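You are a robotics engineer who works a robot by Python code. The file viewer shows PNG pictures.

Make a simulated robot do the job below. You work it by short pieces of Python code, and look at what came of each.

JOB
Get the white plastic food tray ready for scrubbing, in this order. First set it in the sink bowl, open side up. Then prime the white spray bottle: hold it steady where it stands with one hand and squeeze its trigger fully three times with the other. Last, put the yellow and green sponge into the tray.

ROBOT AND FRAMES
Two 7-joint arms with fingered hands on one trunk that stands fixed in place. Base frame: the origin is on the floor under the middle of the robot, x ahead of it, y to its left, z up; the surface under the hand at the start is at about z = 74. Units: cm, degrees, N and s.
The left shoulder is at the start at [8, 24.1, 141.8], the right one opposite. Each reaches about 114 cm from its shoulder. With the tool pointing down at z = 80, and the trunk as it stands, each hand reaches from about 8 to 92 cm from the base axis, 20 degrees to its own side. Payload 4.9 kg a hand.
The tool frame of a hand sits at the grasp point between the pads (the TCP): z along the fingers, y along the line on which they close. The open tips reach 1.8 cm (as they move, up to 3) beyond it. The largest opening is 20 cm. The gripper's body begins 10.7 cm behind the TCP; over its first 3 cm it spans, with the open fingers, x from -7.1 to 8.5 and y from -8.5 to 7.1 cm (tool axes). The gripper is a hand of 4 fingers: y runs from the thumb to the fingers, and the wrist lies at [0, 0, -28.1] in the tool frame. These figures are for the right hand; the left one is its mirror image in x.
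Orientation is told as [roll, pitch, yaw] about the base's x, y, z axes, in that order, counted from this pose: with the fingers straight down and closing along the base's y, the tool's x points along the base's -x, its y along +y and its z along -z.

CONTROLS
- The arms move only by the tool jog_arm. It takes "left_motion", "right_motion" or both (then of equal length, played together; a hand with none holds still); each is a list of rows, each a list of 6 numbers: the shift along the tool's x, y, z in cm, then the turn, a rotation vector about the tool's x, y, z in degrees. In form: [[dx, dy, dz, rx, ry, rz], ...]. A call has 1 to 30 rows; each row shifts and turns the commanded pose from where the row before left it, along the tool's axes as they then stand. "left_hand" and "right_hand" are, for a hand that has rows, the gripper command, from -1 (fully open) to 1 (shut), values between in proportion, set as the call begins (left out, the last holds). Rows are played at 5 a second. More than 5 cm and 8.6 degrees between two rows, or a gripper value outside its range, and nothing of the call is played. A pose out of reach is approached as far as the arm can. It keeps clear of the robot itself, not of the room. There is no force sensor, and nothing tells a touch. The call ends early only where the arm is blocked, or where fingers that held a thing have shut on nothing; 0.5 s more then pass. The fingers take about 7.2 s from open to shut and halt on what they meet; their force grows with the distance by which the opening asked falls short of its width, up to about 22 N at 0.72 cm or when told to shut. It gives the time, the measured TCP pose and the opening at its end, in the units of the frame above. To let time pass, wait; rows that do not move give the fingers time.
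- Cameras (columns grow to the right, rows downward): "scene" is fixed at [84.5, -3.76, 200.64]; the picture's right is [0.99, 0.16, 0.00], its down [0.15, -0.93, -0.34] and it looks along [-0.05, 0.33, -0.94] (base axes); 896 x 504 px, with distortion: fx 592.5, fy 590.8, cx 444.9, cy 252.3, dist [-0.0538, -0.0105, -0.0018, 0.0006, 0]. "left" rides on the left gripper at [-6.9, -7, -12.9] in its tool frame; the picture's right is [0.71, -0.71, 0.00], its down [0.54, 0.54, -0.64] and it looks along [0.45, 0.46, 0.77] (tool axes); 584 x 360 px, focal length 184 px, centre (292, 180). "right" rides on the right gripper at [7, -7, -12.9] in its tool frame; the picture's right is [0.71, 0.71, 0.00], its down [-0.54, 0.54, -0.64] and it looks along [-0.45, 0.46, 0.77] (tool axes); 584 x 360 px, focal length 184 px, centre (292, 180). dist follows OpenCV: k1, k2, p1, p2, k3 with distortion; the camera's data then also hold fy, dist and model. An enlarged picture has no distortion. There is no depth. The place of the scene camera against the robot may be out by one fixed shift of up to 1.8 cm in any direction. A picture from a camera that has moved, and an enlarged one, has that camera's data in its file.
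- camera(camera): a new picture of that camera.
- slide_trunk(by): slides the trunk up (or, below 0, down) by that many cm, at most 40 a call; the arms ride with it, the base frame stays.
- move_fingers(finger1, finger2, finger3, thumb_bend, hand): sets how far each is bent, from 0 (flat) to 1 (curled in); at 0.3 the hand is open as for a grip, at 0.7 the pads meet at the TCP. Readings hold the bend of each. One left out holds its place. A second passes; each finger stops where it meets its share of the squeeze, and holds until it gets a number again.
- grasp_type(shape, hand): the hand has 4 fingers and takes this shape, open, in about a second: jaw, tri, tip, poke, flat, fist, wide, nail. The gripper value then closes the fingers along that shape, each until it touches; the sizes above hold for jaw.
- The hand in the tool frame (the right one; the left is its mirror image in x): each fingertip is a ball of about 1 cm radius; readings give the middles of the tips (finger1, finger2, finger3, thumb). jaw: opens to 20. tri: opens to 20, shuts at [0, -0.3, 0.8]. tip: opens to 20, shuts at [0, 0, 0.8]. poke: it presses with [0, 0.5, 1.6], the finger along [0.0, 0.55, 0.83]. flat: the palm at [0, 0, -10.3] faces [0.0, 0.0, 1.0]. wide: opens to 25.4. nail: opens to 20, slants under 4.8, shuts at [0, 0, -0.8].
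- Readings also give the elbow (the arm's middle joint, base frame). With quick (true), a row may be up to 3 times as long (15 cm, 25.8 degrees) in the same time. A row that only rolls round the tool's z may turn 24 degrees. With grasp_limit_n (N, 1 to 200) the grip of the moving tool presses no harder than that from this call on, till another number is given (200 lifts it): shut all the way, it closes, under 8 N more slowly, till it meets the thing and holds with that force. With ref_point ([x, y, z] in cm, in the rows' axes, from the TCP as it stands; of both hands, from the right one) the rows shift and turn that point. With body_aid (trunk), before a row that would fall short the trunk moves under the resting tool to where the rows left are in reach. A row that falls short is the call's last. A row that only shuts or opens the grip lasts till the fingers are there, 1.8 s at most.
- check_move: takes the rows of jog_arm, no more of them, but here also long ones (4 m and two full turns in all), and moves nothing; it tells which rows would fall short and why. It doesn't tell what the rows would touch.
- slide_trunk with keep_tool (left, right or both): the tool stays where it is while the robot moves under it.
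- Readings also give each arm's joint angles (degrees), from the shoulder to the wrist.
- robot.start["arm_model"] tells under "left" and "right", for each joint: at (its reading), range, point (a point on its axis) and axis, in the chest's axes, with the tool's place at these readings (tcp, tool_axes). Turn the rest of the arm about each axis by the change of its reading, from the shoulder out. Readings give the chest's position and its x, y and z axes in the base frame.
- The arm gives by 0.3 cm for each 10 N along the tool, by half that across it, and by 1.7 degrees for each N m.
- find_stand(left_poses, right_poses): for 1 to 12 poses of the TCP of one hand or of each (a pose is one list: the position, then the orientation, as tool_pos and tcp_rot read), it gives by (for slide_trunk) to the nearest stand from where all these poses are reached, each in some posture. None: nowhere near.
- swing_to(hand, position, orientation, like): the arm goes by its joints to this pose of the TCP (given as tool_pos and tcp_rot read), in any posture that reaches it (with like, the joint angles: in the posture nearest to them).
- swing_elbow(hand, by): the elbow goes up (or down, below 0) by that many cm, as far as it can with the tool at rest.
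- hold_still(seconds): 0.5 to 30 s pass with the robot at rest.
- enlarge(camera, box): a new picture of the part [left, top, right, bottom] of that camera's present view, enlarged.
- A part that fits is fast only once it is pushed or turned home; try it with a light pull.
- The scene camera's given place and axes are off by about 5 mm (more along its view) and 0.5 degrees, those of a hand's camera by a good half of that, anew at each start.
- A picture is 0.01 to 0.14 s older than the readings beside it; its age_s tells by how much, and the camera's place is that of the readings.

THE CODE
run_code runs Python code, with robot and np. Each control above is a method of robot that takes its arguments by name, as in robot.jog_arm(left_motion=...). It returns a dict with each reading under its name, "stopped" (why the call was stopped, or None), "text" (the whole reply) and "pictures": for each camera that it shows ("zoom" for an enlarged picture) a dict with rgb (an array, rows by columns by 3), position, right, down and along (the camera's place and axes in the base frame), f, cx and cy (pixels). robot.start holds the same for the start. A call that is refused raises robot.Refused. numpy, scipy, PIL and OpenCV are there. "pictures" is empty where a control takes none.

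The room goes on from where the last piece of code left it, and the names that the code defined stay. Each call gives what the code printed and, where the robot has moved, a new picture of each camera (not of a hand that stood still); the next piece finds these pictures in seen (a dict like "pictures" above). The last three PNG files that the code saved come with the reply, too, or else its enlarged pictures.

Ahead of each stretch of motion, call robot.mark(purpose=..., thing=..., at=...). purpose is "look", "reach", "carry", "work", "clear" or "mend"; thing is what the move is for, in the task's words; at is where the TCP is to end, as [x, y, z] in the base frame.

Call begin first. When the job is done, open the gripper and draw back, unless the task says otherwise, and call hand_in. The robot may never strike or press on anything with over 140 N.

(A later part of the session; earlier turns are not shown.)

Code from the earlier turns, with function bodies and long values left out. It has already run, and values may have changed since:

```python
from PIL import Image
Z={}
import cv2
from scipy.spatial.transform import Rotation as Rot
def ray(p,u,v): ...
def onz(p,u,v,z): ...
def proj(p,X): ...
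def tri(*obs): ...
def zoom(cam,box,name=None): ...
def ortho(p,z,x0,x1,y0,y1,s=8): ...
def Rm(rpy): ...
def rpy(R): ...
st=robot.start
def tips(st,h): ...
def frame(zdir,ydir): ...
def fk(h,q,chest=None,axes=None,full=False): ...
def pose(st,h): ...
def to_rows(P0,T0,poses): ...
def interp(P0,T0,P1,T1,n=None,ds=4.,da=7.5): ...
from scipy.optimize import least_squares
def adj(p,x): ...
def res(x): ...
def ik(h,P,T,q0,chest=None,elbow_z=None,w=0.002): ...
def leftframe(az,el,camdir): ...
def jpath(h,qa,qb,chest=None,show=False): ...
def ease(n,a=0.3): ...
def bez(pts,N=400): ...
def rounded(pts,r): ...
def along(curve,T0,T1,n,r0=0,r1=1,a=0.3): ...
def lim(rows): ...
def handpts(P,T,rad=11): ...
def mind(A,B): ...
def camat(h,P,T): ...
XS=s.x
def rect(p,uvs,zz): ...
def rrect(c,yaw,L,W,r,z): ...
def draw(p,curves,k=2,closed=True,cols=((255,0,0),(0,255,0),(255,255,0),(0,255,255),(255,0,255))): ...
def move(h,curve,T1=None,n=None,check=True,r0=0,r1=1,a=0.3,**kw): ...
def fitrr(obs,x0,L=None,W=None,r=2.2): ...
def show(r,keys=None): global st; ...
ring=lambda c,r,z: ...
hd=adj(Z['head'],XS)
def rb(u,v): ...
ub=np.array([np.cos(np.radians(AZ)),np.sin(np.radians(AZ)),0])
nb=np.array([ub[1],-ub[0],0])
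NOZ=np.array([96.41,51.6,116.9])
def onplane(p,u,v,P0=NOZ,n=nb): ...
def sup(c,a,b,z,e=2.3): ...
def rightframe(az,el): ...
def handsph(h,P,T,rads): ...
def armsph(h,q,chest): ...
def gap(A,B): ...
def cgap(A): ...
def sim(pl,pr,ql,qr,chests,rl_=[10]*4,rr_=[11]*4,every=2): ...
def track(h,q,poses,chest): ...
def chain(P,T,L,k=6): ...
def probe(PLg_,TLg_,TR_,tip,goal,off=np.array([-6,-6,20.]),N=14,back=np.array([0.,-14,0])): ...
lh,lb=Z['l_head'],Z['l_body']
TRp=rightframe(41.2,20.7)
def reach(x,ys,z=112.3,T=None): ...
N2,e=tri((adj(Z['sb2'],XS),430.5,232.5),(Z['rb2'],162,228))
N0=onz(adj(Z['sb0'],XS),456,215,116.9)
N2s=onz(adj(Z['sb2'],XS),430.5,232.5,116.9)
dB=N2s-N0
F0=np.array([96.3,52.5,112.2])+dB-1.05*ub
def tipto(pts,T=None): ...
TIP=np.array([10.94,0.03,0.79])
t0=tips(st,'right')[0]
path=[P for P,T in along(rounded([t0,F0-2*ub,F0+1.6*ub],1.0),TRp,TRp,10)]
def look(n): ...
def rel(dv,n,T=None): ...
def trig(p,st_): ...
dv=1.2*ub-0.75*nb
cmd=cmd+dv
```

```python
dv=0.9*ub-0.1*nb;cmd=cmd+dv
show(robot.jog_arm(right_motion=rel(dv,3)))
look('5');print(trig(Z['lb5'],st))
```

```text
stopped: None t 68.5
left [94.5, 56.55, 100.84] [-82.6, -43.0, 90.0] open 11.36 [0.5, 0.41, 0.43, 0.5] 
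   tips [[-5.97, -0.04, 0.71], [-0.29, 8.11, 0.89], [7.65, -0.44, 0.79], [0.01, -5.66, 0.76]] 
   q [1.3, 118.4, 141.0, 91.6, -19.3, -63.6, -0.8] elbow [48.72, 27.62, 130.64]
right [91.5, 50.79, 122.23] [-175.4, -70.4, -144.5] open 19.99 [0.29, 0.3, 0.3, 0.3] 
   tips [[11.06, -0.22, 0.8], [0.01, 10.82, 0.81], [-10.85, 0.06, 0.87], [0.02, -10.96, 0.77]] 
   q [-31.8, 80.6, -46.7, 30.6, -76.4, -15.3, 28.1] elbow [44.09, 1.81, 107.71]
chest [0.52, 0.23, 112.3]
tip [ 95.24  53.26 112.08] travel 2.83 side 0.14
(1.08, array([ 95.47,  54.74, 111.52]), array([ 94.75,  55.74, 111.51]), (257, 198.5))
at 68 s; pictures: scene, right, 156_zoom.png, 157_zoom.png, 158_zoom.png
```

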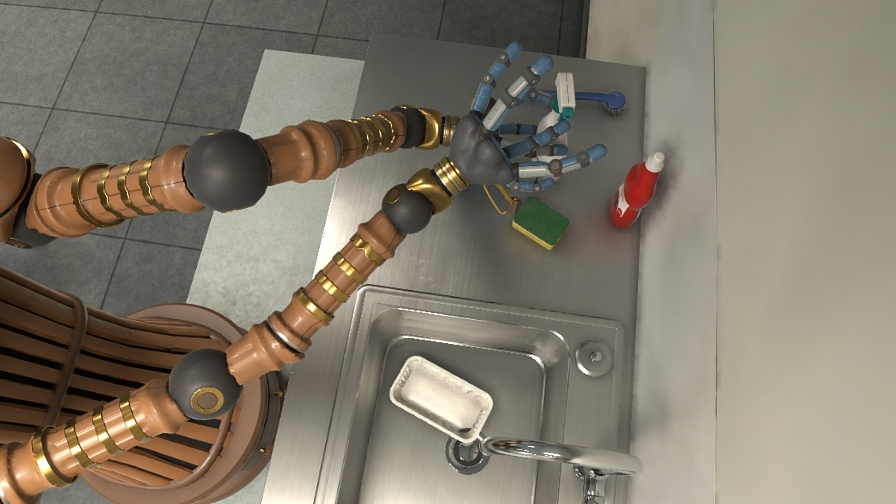

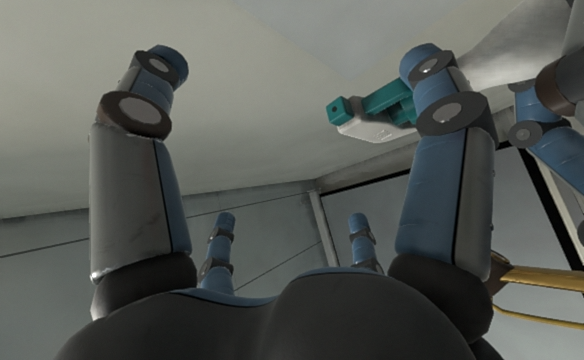

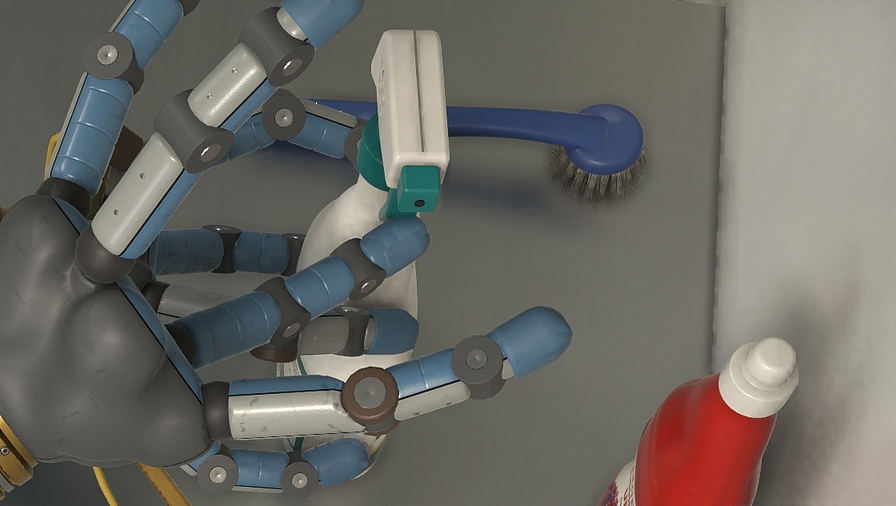

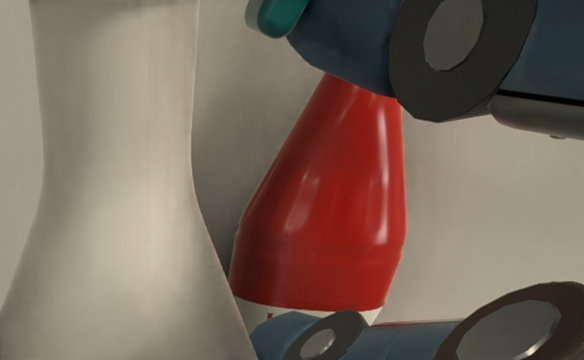

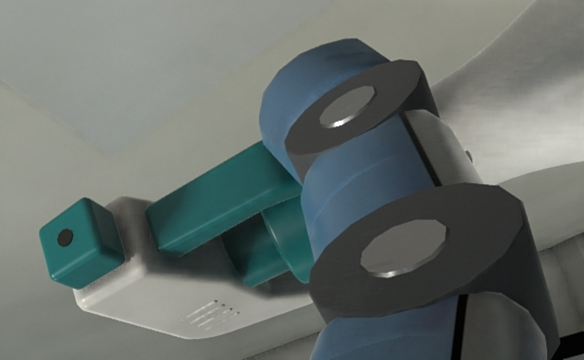

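```python
dv=0.8*ub-0.05*nb+np.array([0,0,0.3]);cmd=cmd+dv;print(F0+cmd)
show(robot.jog_arm(right_motion=rel(dv,3)))
look('6');print(trig(Z['lb6'],st))
```

```text
[ 94.   54.8 112.5]
stopped: None t 69.6
left [94.41, 56.92, 100.91] [-82.6, -43.1, 90.0] open 11.1 [0.49, 0.42, 0.45, 0.51] 
   tips [[-6.21, 0.3, 0.82], [-0.35, 7.88, 0.86], [7.27, -0.91, 0.83], [0.03, -5.52, 0.67]] 
   q [1.3, 118.5, 140.9, 91.6, -19.4, -63.5, -0.9] elbow [48.96, 27.59, 130.8]
right [91.11, 51.81, 122.61] [-174.0, -70.3, -145.7] open 19.99 [0.29, 0.3, 0.3, 0.3] 
   tips [[11.13, 0.11, 0.74], [0.01, 10.82, 0.81], [-10.85, 0.06, 0.87], [0.02, -10.96, 0.77]] 
   q [-33.6, 82.4, -48.4, 26.6, -80.7, -15.7, 33.9] elbow [43.42, 3.23, 108.88]
chest [0.53, 0.22, 112.22]
tip [ 94.67  54.46 112.38] travel 4.08 side -0.28
(0.18, array([ 95.28,  55.96, 111.68]), array([ 94.66,  56.07, 111.69]), (202, 195.5))
at 70 s; pictures: scene, right, left, 161_zoom.png, 162_zoom.png, 163_zoom.png
```

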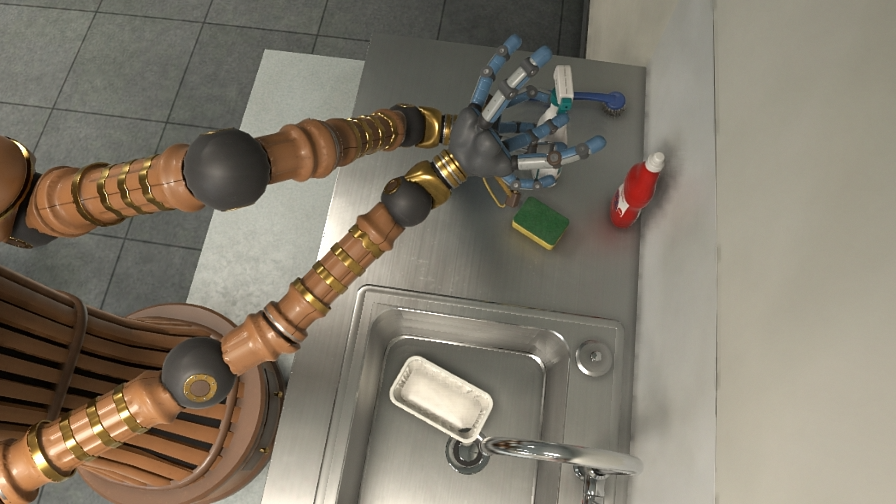

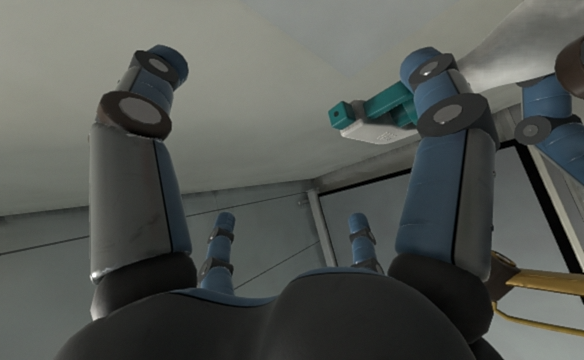

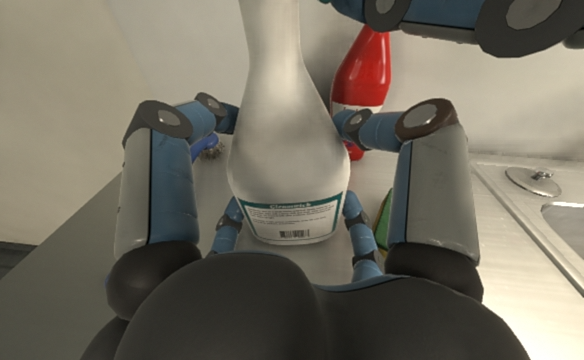

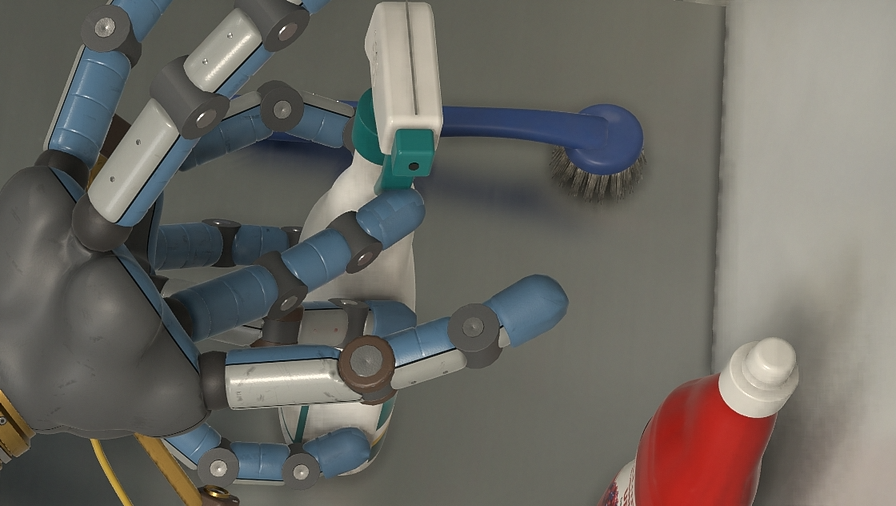

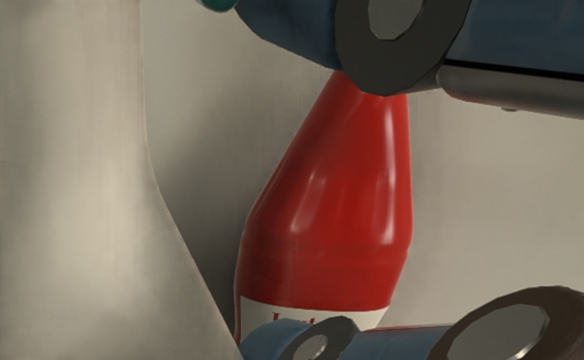

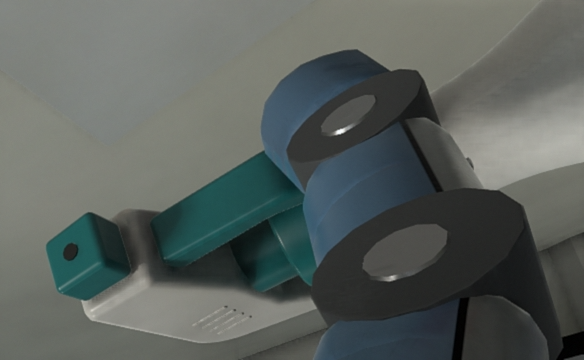

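```python
zoom('right',[320,60,440,160],'rb7');zoom('scene',[525,55,605,135],'sb7');zoom('left',[270,0,370,50],'lb7')
ims=[cv2.resize(Z['rb'+n]['rgb'][120:350,30:330],None,fx=2.5,fy=2.5,interpolation=cv2.INTER_CUBIC) for n in '3456']
g=lambda im:(255*(im/255.)**0.6).astype(np.uint8)
Image.fromarray(g(np.vstack([np.hstack(ims[:2]),np.hstack(ims[2:])]))).save('o.png')
Image.fromarray(g(np.vstack([draw(Z['rb7'],[],2),draw(Z['lb7'],[],2)]))).save('o2.png')
Image.fromarray(Z['sb7']['rgb']).save('o3.png')
for n in '234567': print(n,Z['rb'+n]['position'],Z['lb'+n]['position'])
```

```text
2 [ 88.97  31.96 111.18] [ 82.98  55.17 111.61]
3 [ 89.36  37.34 111.53] [ 82.91  55.46 111.66]
4 [ 88.55  38.23 111.68] [ 82.73  55.81 111.86]
5 [ 88.58  38.88 111.59] [ 82.77  55.93 111.87]
6 [ 88.3   39.89 111.99] [ 82.69  56.16 111.89]
7 [ 88.3   39.89 111.99] [ 82.69  56.16 111.89]
at 70 s; pictures: o.png, o2.png, o3.png
```

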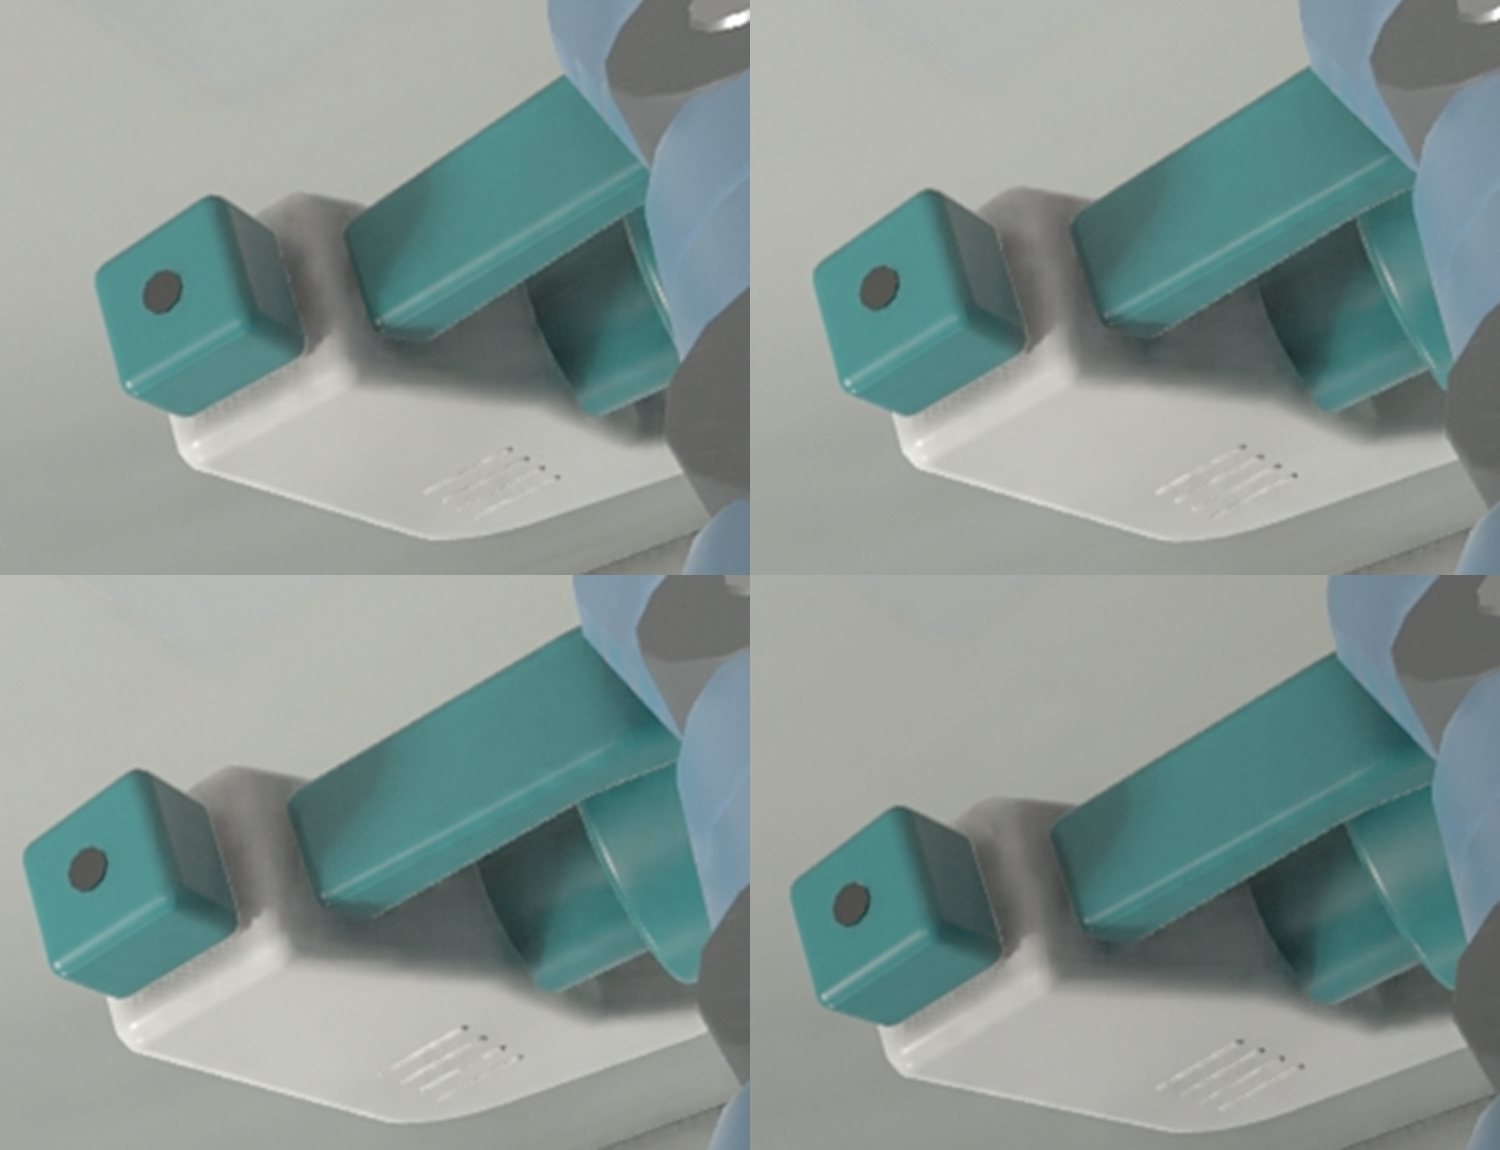

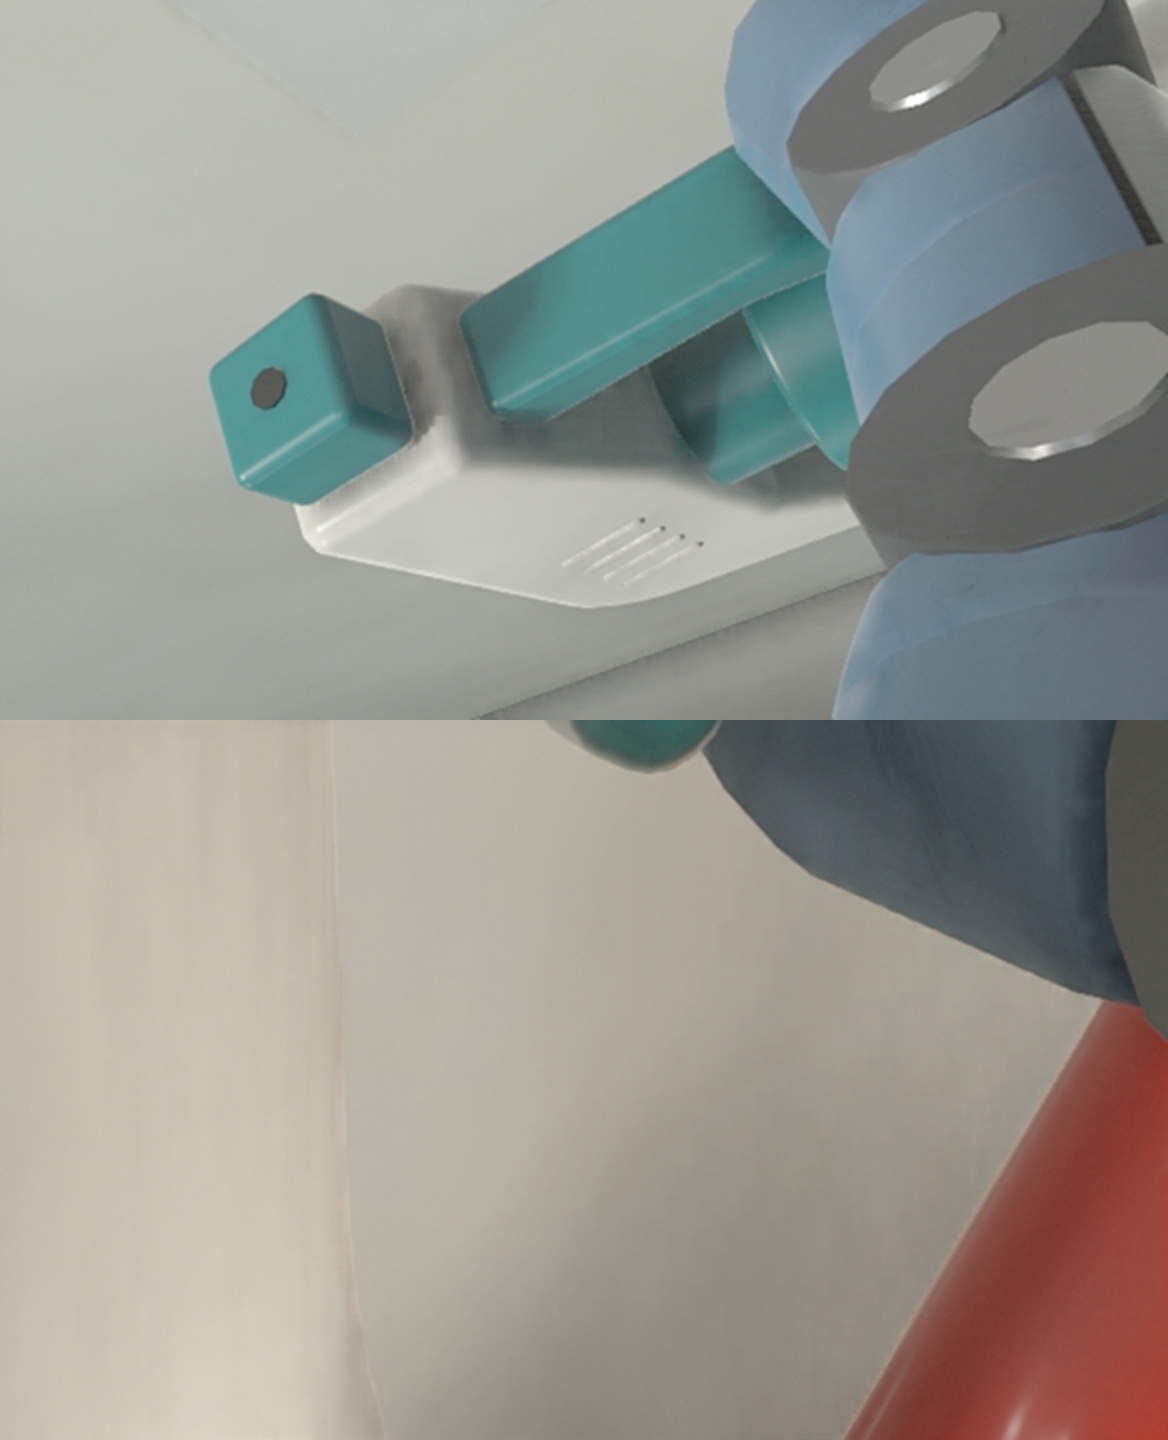

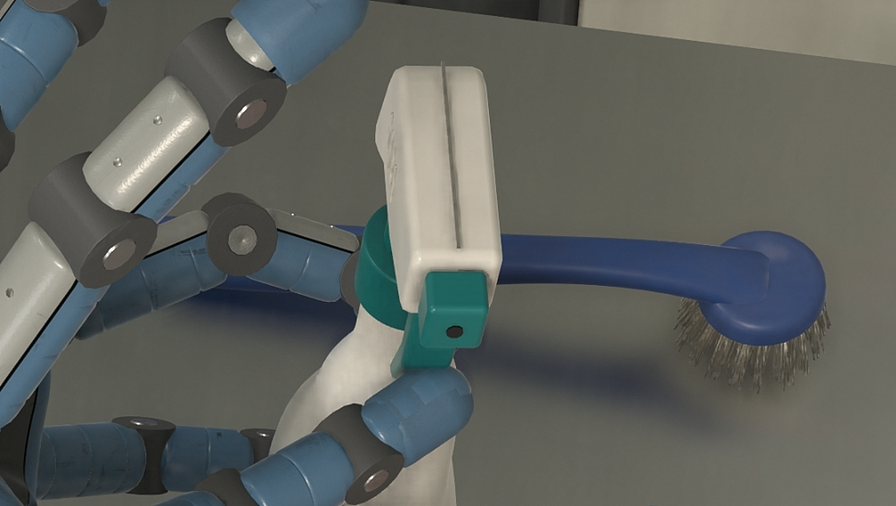

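```python
zoom('left',[200,0,420,250],'lb8');zoom('scene',[525,120,595,195],'sb8')
Image.fromarray(np.hstack([draw(Z['lb2'],[],2)[:,150:1000],draw(Z['lb8'],[],2)[:,150:1000]])).save('o.png');Image.fromarray(Z['sb8']['rgb']).save('o2.png')
for n,s_,r_ in (('2',(430.5,232.5),(162,228)),('3',(433,225),(95,236.5)),('4',(419,212),(82,235)),('5',(419,203),(65,238)),('6',(413,166),(70.5,252))):
    print(n,tri((adj(Z['sb'+n],XS),*s_),(Z['rb'+n],*r_)))
print(tips(st,'left'))
```

```text
2 (array([ 95.32,  50.59, 116.91]), [0.02, 0.02])
3 (array([ 95.36,  50.95, 116.96]), [0.01, 0.01])
4 (array([ 94.68,  51.34, 117.19]), [0.03, 0.03])
5 (array([ 94.68,  51.7 , 117.27]), [0.03, 0.03])
6 (array([ 94.19,  53.13, 117.79]), [0.0, 0.0])
[[ 95.18  61.73 104.86]
 [ 94.25  62.59  95.36]
 [ 95.35  51.07  96.52]
 [ 95.79  53.22 104.82]]
at 70 s; pictures: o.png, o2.png
```

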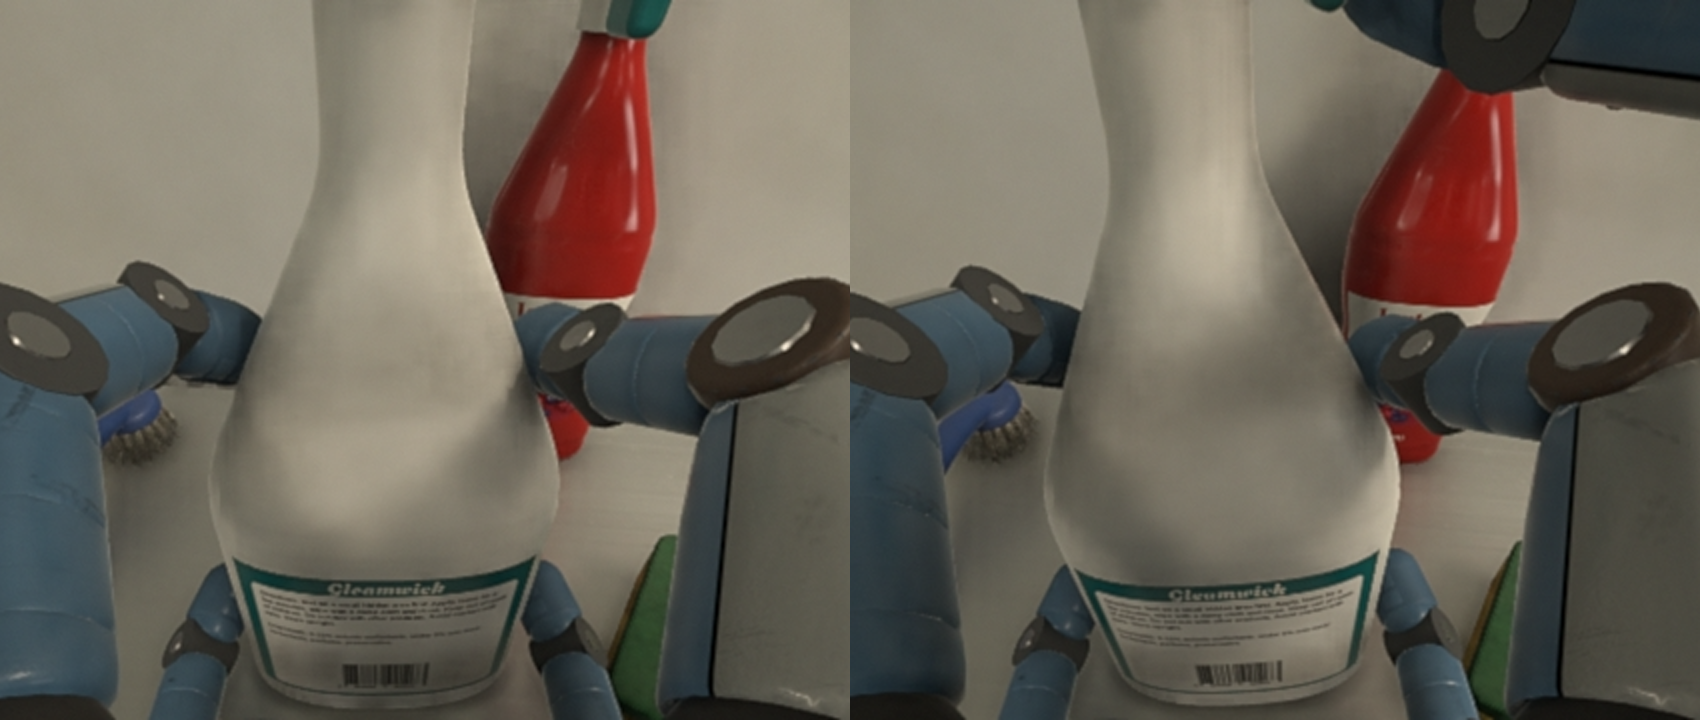

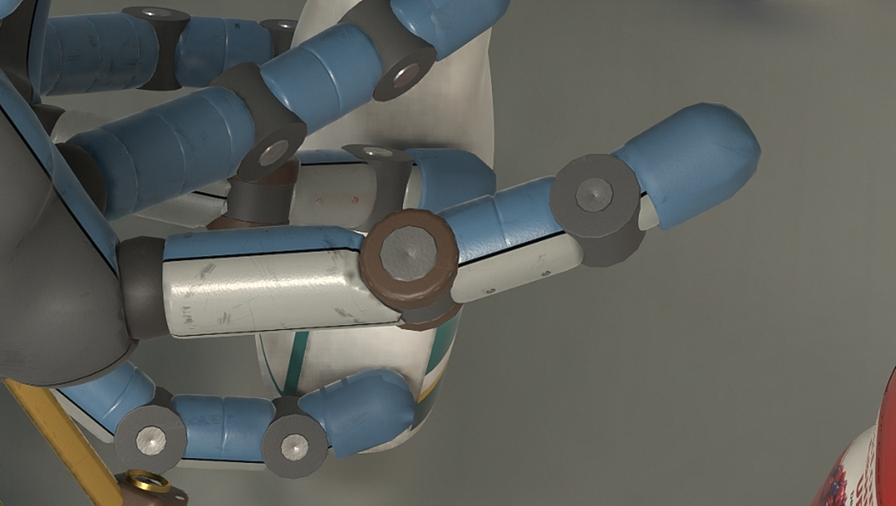

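```python
PL,TL=pose(st,'left')
piv=np.array([94.2,60.8,91.0]);Rr=Rot.from_rotvec(nb*np.radians(4.5)).as_matrix()
P1=piv+Rr@(PL-piv);print(P1-PL,Rr@np.array([0,0,1.]))
rl=to_rows(PL,TL,along(bez([PL,P1]),TL,Rr@TL,4))
dv=-0.8*ub+0.3*nb
rr=rel(dv,4)
c=robot.check_move(left_motion=rl,right_motion=rr)['text'];print(c);assert c.startswith('every')
cmd=cmd+dv;print(F0+cmd)
show(robot.jog_arm(left_motion=rl,right_motion=rr))
look('9');print(tips(st,'left'))
```

```text
[ 0.09 -0.76 -0.33] [ 0.01 -0.08  1.  ]
every row is in reach
left fingertips at the last pose, as now bent (base frame): [[95.6, 59.9, 104.4], [94.6, 61.8, 95.1], [95.6, 50.1, 95.0], [96.2, 51.5, 103.5]]
right fingertips at the last pose, as now bent (base frame): [[94.4, 54.2, 112.6], [84.4, 59.8, 123.0], [88.6, 49.0, 133.1], [98.7, 43.2, 122.9]]
[ 94.4   54.05 112.5 ]
stopped: None t 70.9
left [94.58, 56.21, 100.46] [-81.3, -47.7, 89.1] open 10.97 [0.48, 0.42, 0.46, 0.51] 
   tips [[-6.35, 0.68, 0.88], [-0.57, 7.86, 0.84], [6.95, -1.07, 0.71], [-0.05, -5.43, 0.61]] 
   q [-4.2, 114.5, 132.9, 91.9, -16.0, -64.4, 0.8] elbow [49.84, 23.88, 128.25]
right [91.78, 51.08, 122.51] [-174.8, -70.8, -144.8] open 19.99 [0.29, 0.3, 0.3, 0.3] 
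   tips [[11.13, 0.11, 0.74], [0.01, 10.82, 0.81], [-10.85, 0.06, 0.87], [0.02, -10.96, 0.77]] 
   q [-32.4, 81.7, -47.5, 28.2, -79.1, -14.9, 31.9] elbow [44.02, 2.48, 108.55]
chest [0.58, 0.19, 112.25]
tip [ 95.23  53.73 112.24] travel 3.29 side 0.19
[[ 95.42  61.07 104.61]
 [ 94.32  62.44  95.57]
 [ 95.36  50.82  95.96]
 [ 95.94  52.32 104.05]]
at 71 s; pictures: scene, right, left, 172_zoom.png, 173_zoom.png, 174_zoom.png
```

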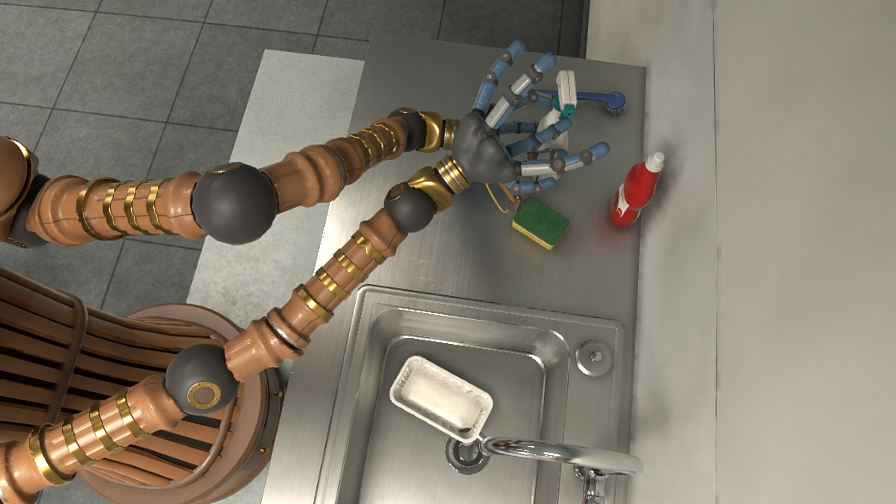

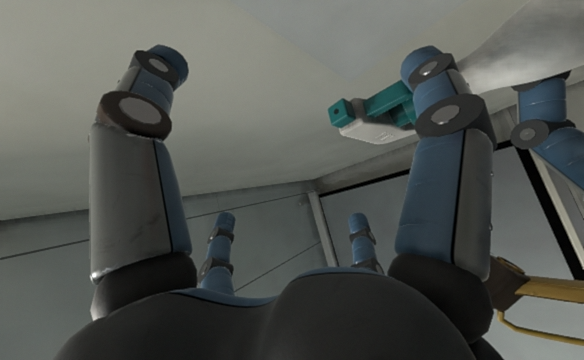

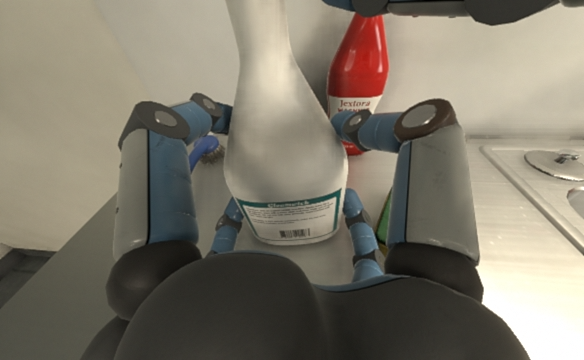

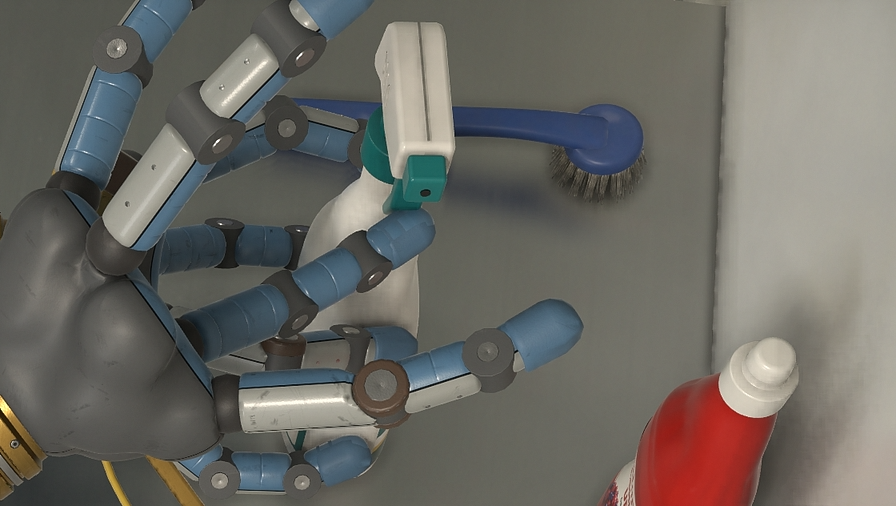

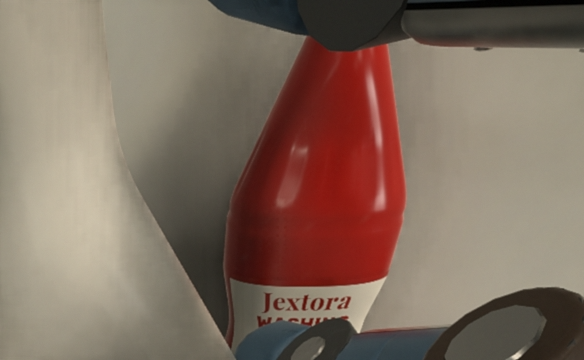

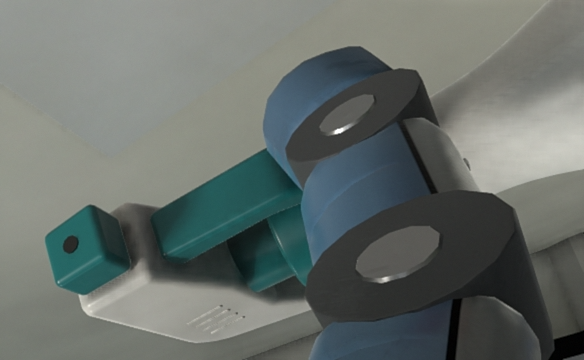

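```python
zoom('right',[320,60,440,160],'rb10');zoom('scene',[525,55,605,135],'sb10')
Image.fromarray(g(np.vstack([draw(Z['rb10'],[],2),draw(Z['rb2'],[],2)]))).save('o2.png')
Image.fromarray(np.hstack([draw(Z[k],[],2)[50:950,650:1100] for k in('head','sb7','sb10')])).save('o3.png')
print(tri((adj(Z['sb9'],XS),425.5,192.5),(Z['rb9'],70.5,244)))
print([onplane(lh,u,v,NOZ-1.25*nb) for u,v in((177,3),(208,3),(239,3),(270,2))])
```

```text
(array([ 94.88,  52.14, 117.46]), [0.02, 0.02])
[array([ 94.34,  58.39, 115.62]), array([ 94.41,  57.81, 115.61]), array([ 94.48,  57.23, 115.61]), array([ 94.55,  56.65, 115.62])]
at 71 s; pictures: o2.png, o3.png
```

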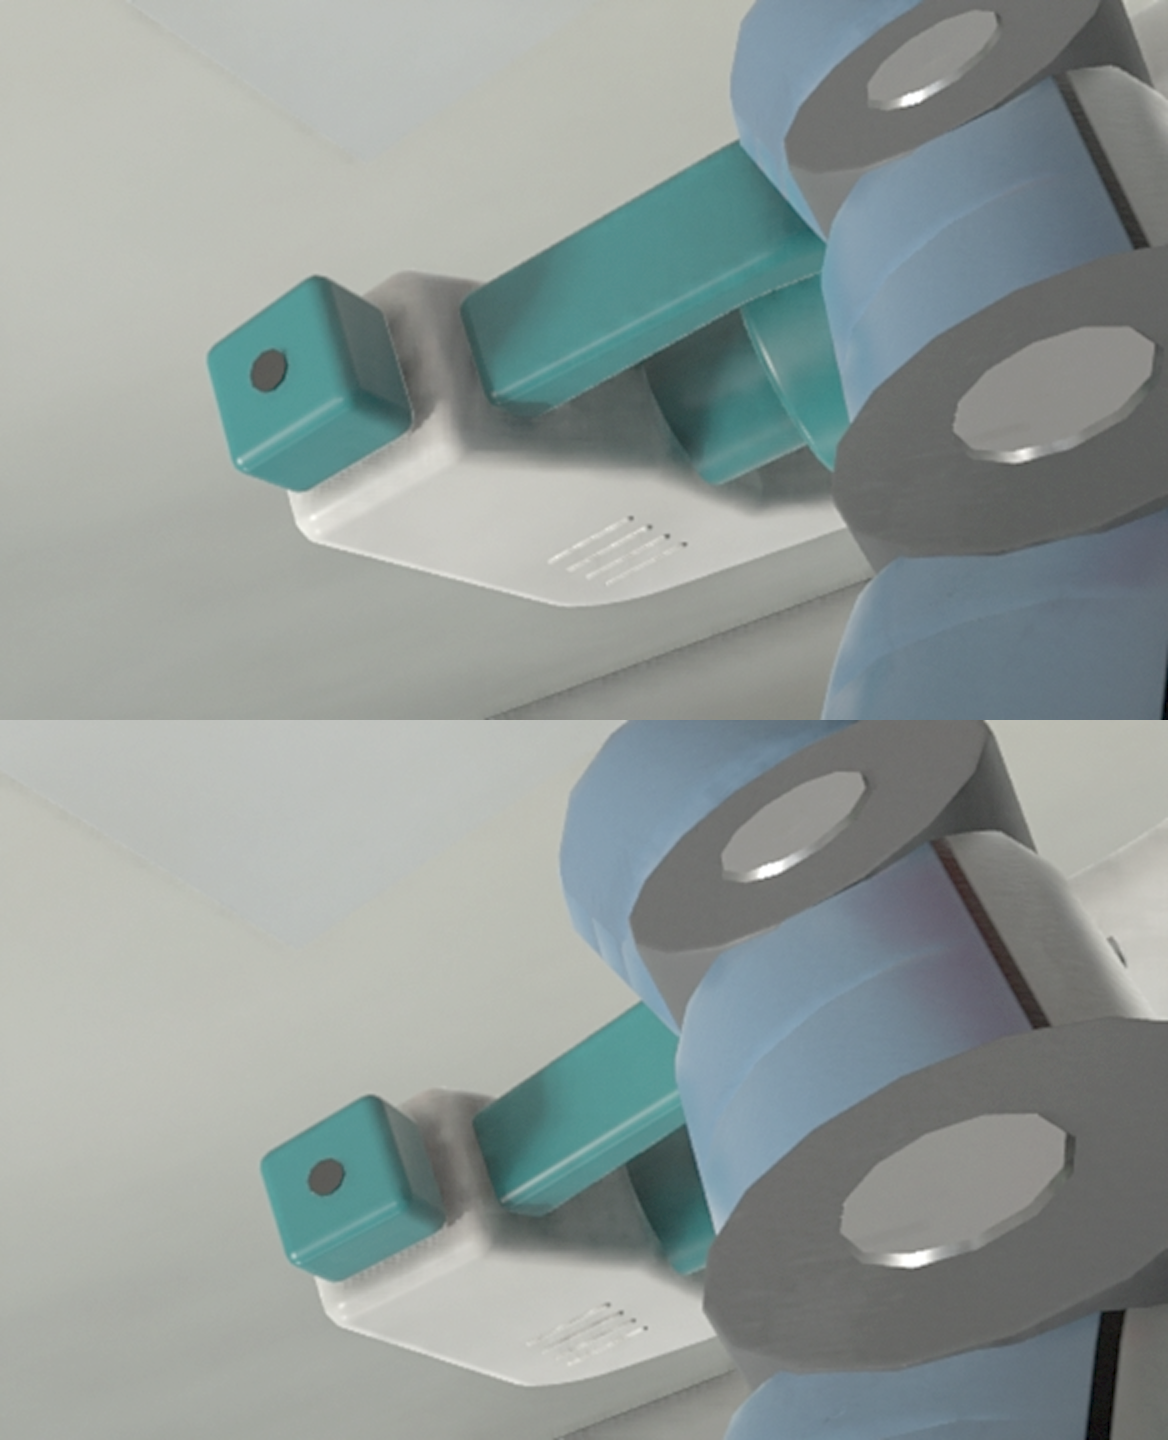

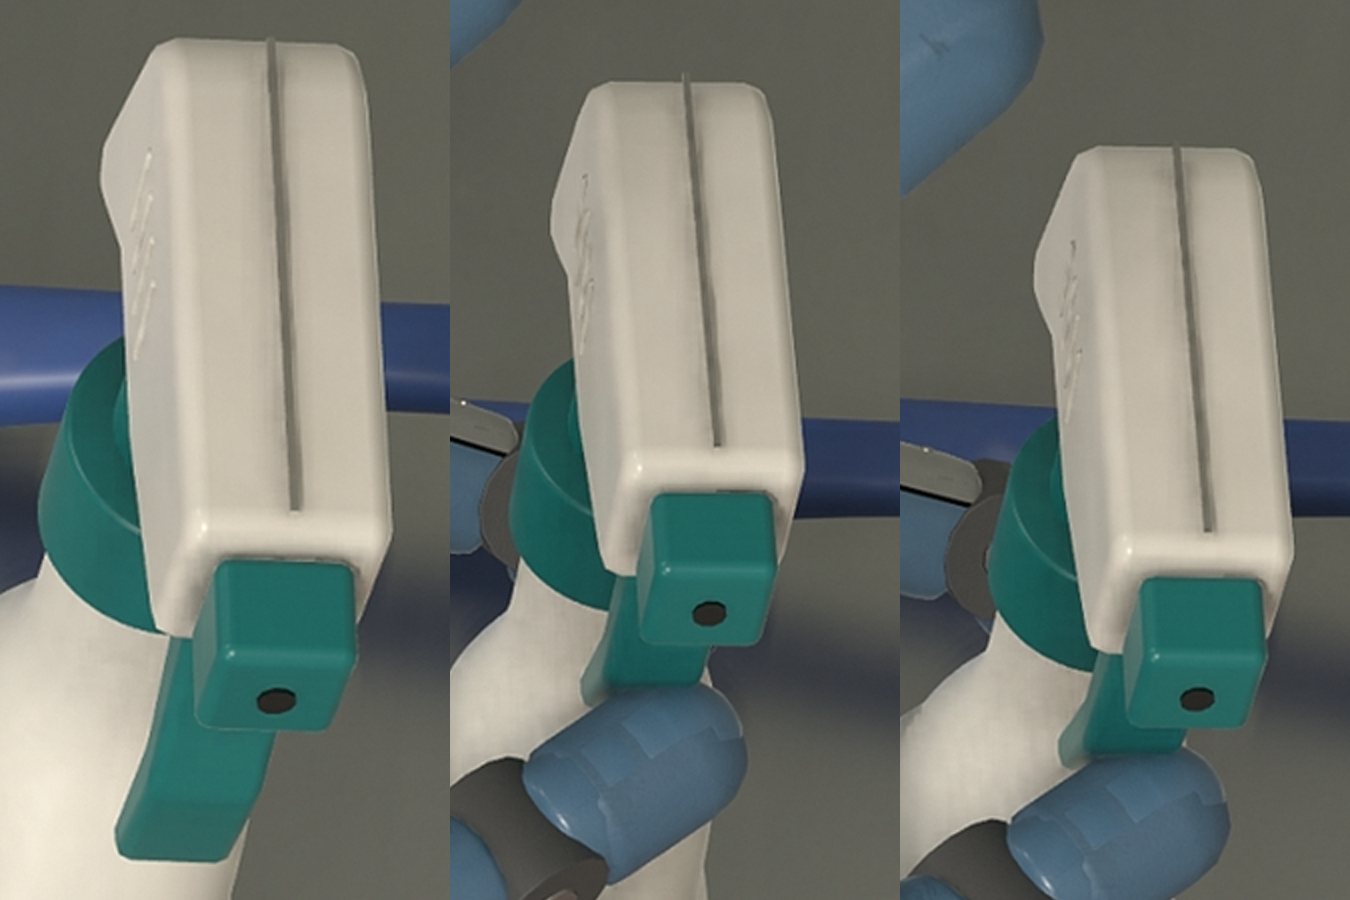

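```python
from scipy.ndimage import map_coordinates
def dot(p,u,v,r):
    im=p['rgb'].astype(float);yy,xx=np.mgrid[:im.shape[0],:im.shape[1]]
    for _ in range(2):
        m=((xx-u)**2+(yy-v)**2<r*r)&(im[...,1]-im[...,0]<14);u,v=xx[m].mean(),yy[m].mean()
    return u+.5,v+.5
def edgefit(p,a,b,w=9):
    im=p['rgb'].astype(float);t=im[...,1]-im[...,0];a=np.array(a,float);b=np.array(b,float);e=(b-a)/np.linalg.norm(b-a);n=np.array([-e[1],e[0]]);pts=[]
    for s in np.linspace(0.3,0.9,40):
        c=a+(b-a)*s;k=np.linspace(-w,w,8*w+1);xy=c+k[:,None]*n;v=map_coordinates(im[...,0],[xy[:,1]-.5,xy[:,0]-.5],order=1)
        dv_=np.maximum(-np.diff(v),0)**2;pts.append(c+n*((k[1:]+k[:-1])/2@dv_/dv_.sum()))
    pts=np.array(pts);m=pts.mean(0);vv=np.linalg.svd(pts-m)[2][0];vv*=np.sign(vv@e);return m-40*vv,m+40*vv
BF=np.stack([nb,ub,[0,0,1]],1)
loc=lambda X:(np.array(X)-NOZ)@BF
RIB=[loc(onplane(Z['rb2'],*uv,N2-1.25*nb)-N2+NOZ) for uv in((304,292.3),(322.7,304.3))];print(RIB,loc([94.55,56.65,115.62]),loc([94.34,58.39,115.62]))
SEAM=[loc(onz(hd,472.5,280.5,118.1)-onz(hd,463,375.3,116.9)+NOZ),loc(onz(hd,460.5,45,118.1)-onz(hd,463,375.3,116.9)+NOZ)];print(SEAM)
def headfit(n,sn,rn,ribs,edge,ks=None,kr=None):
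    ps=adj(Z[ks or 'sb'+n],XS);pr_=Z[kr or 'rb'+n]
    sn=dot(ps,*sn,0.4*ps['f']/100);rn=dot(pr_,*rn,14)
    def f(x):
        R=Rot.from_rotvec(np.radians(x[3:])).as_matrix()@BF;W=lambda l:x[:3]+R@np.array(l)
        o=list((proj(ps,W([0,0,0]))[0]-sn))+list(proj(pr_,W([0,0,0]))[0]-rn)
        for l,uv in zip(RIB,ribs): o+=list(proj(pr_,W(l))[0]-uv)
        o+=list((W([0,10.3,-25.9])-(N2+BF@[0,10.3,-25.9]))/np.array([.25,.4,.15]))
        return o
    s=least_squares(f,list(N2)+[0,0,0]);x=s.x;R=Rot.from_rotvec(np.radians(x[3:])).as_matrix()@BF
    A,B=[(onplane(pr_,*uv,x[:3]+0.6*R[:,0],R[:,0])-x[:3])@R for uv in edgefit(pr_,*edge)]
    ang=np.degrees(np.arctan2(B[1]-A[1],A[2]-B[2]));yk=A[1]+(B[1]-A[1])*(-3.5-A[2])/(B[2]-A[2])
    print(n,x,'res',np.abs(s.fun).max().round(1),'angle',ang.round(1),'y at -3.5',yk.round(2))
c=lambda u,v,ox=0,oy=0:(30+(u-ox)/2.5,120+(v-oy)/2.5)
headfit('2',(430.5,232.5),(162,228),[(304,292.3),(322.7,304.3)],[(239,196),(321,141)])
headfit('3',(433,225),(95,236.5),[c(510,449),c(557,477)],[c(352,222),c(563,75)])
headfit('4',(419,212),(82,235),[c(1243,446,750),c(1295,475,750)],[c(1080,212,750),c(1310,66,750)])
headfit('5',(419,203),(65,238),[c(465,1027,0,575),c(520,1057,0,575)],[c(300,787,0,575),c(580,628,0,575)])
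headfit('6',(413,166),(70.5,252),[c(1240,1041,750,575),c(1301,1067,750,575)],[c(1060,815,750,575),c(1335,653,750,575)])
headfit('7',(454.5,331.5),(134,193.5),[(321,260),(350.3,271.8)],[(234,153),(366,73)])
headfit('10',(473.5,374.5),(134,185),[(315.5,258.8),(342.3,272.2)],[(234,148),(369,70)])
```

```text
[array([-1.25,  5.43, -1.28]), array([-1.25,  7.27, -1.27])] [-1.25  5.23 -1.28] [-1.25  6.99 -1.28]
[array([0.03, 1.72, 1.2 ]), array([0.03, 8.1 , 1.2 ])]
2 [ 95.31  50.59 116.89   0.12   0.05  -0.09] res 0.1 angle -13.7 y at -3.5 1.28
3 [ 95.34  50.93 116.95  -0.47   0.1   -0.09] res 0.3 angle -6.9 y at -3.5 1.59
4 [ 94.67  51.32 117.2   -1.29  -1.35   0.06] res 1.3 angle 1.2 y at -3.5 1.97
5 [ 94.71  51.69 117.26  -2.25  -1.45   0.21] res 0.6 angle 6.9 y at -3.5 2.15
6 [ 94.2   53.13 117.79  -5.5   -2.62   0.49] res 0.5 angle 6.9 y at -3.5 2.17
7 [ 94.2   53.12 117.79  -5.56  -2.6    0.52] res 0.6 angle 6.9 y at -3.5 2.17
10 [ 94.87  52.12 117.45  -3.43  -1.23   0.57] res 0.5 angle 7.0 y at -3.5 2.15
at 71 s; pictures: none, as the robot has not moved
```

```python
cmd_full=cmd.copy();cmd_off=-0.8*ub+0.05*nb
robot.mark(purpose='work',thing='trigger of the white spray bottle',at=[round(float(v),1) for v in F0+cmd_off-TRp@TIP])
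show(robot.jog_arm(right_motion=rel(cmd_off-cmd,5)));cmd=cmd_off.copy()
look('11')
```

```text
stopped: None t 72.4
left [94.63, 55.57, 100.16] [-81.2, -49.4, 88.6] open 10.96 [0.48, 0.42, 0.46, 0.51] 
   tips [[-6.53, 0.4, 0.77], [-0.64, 7.82, 0.94], [6.95, -1.07, 0.71], [0.0, -5.54, 0.8]] 
   q [-4.9, 114.1, 132.5, 92.3, -15.4, -65.0, -0.8] elbow [50.08, 23.66, 128.35]
right [92.13, 46.8, 122.38] [-179.4, -69.4, -139.6] open 19.93 [0.31, 0.3, 0.3, 0.3] 
   tips [[10.86, 0.13, 0.92], [0.01, 10.82, 0.81], [-10.85, 0.06, 0.87], [0.02, -10.96, 0.77]] 
   q [-25.7, 76.0, -45.6, 42.2, -66.1, -14.8, 17.3] elbow [46.49, -2.28, 104.15]
chest [0.61, 0.26, 112.3]
tip [ 95.6   49.94 112.54] travel -0.52 side 0.11
at 72 s; pictures: scene, right, left, 179_zoom.png, 180_zoom.png, 181_zoom.png
```

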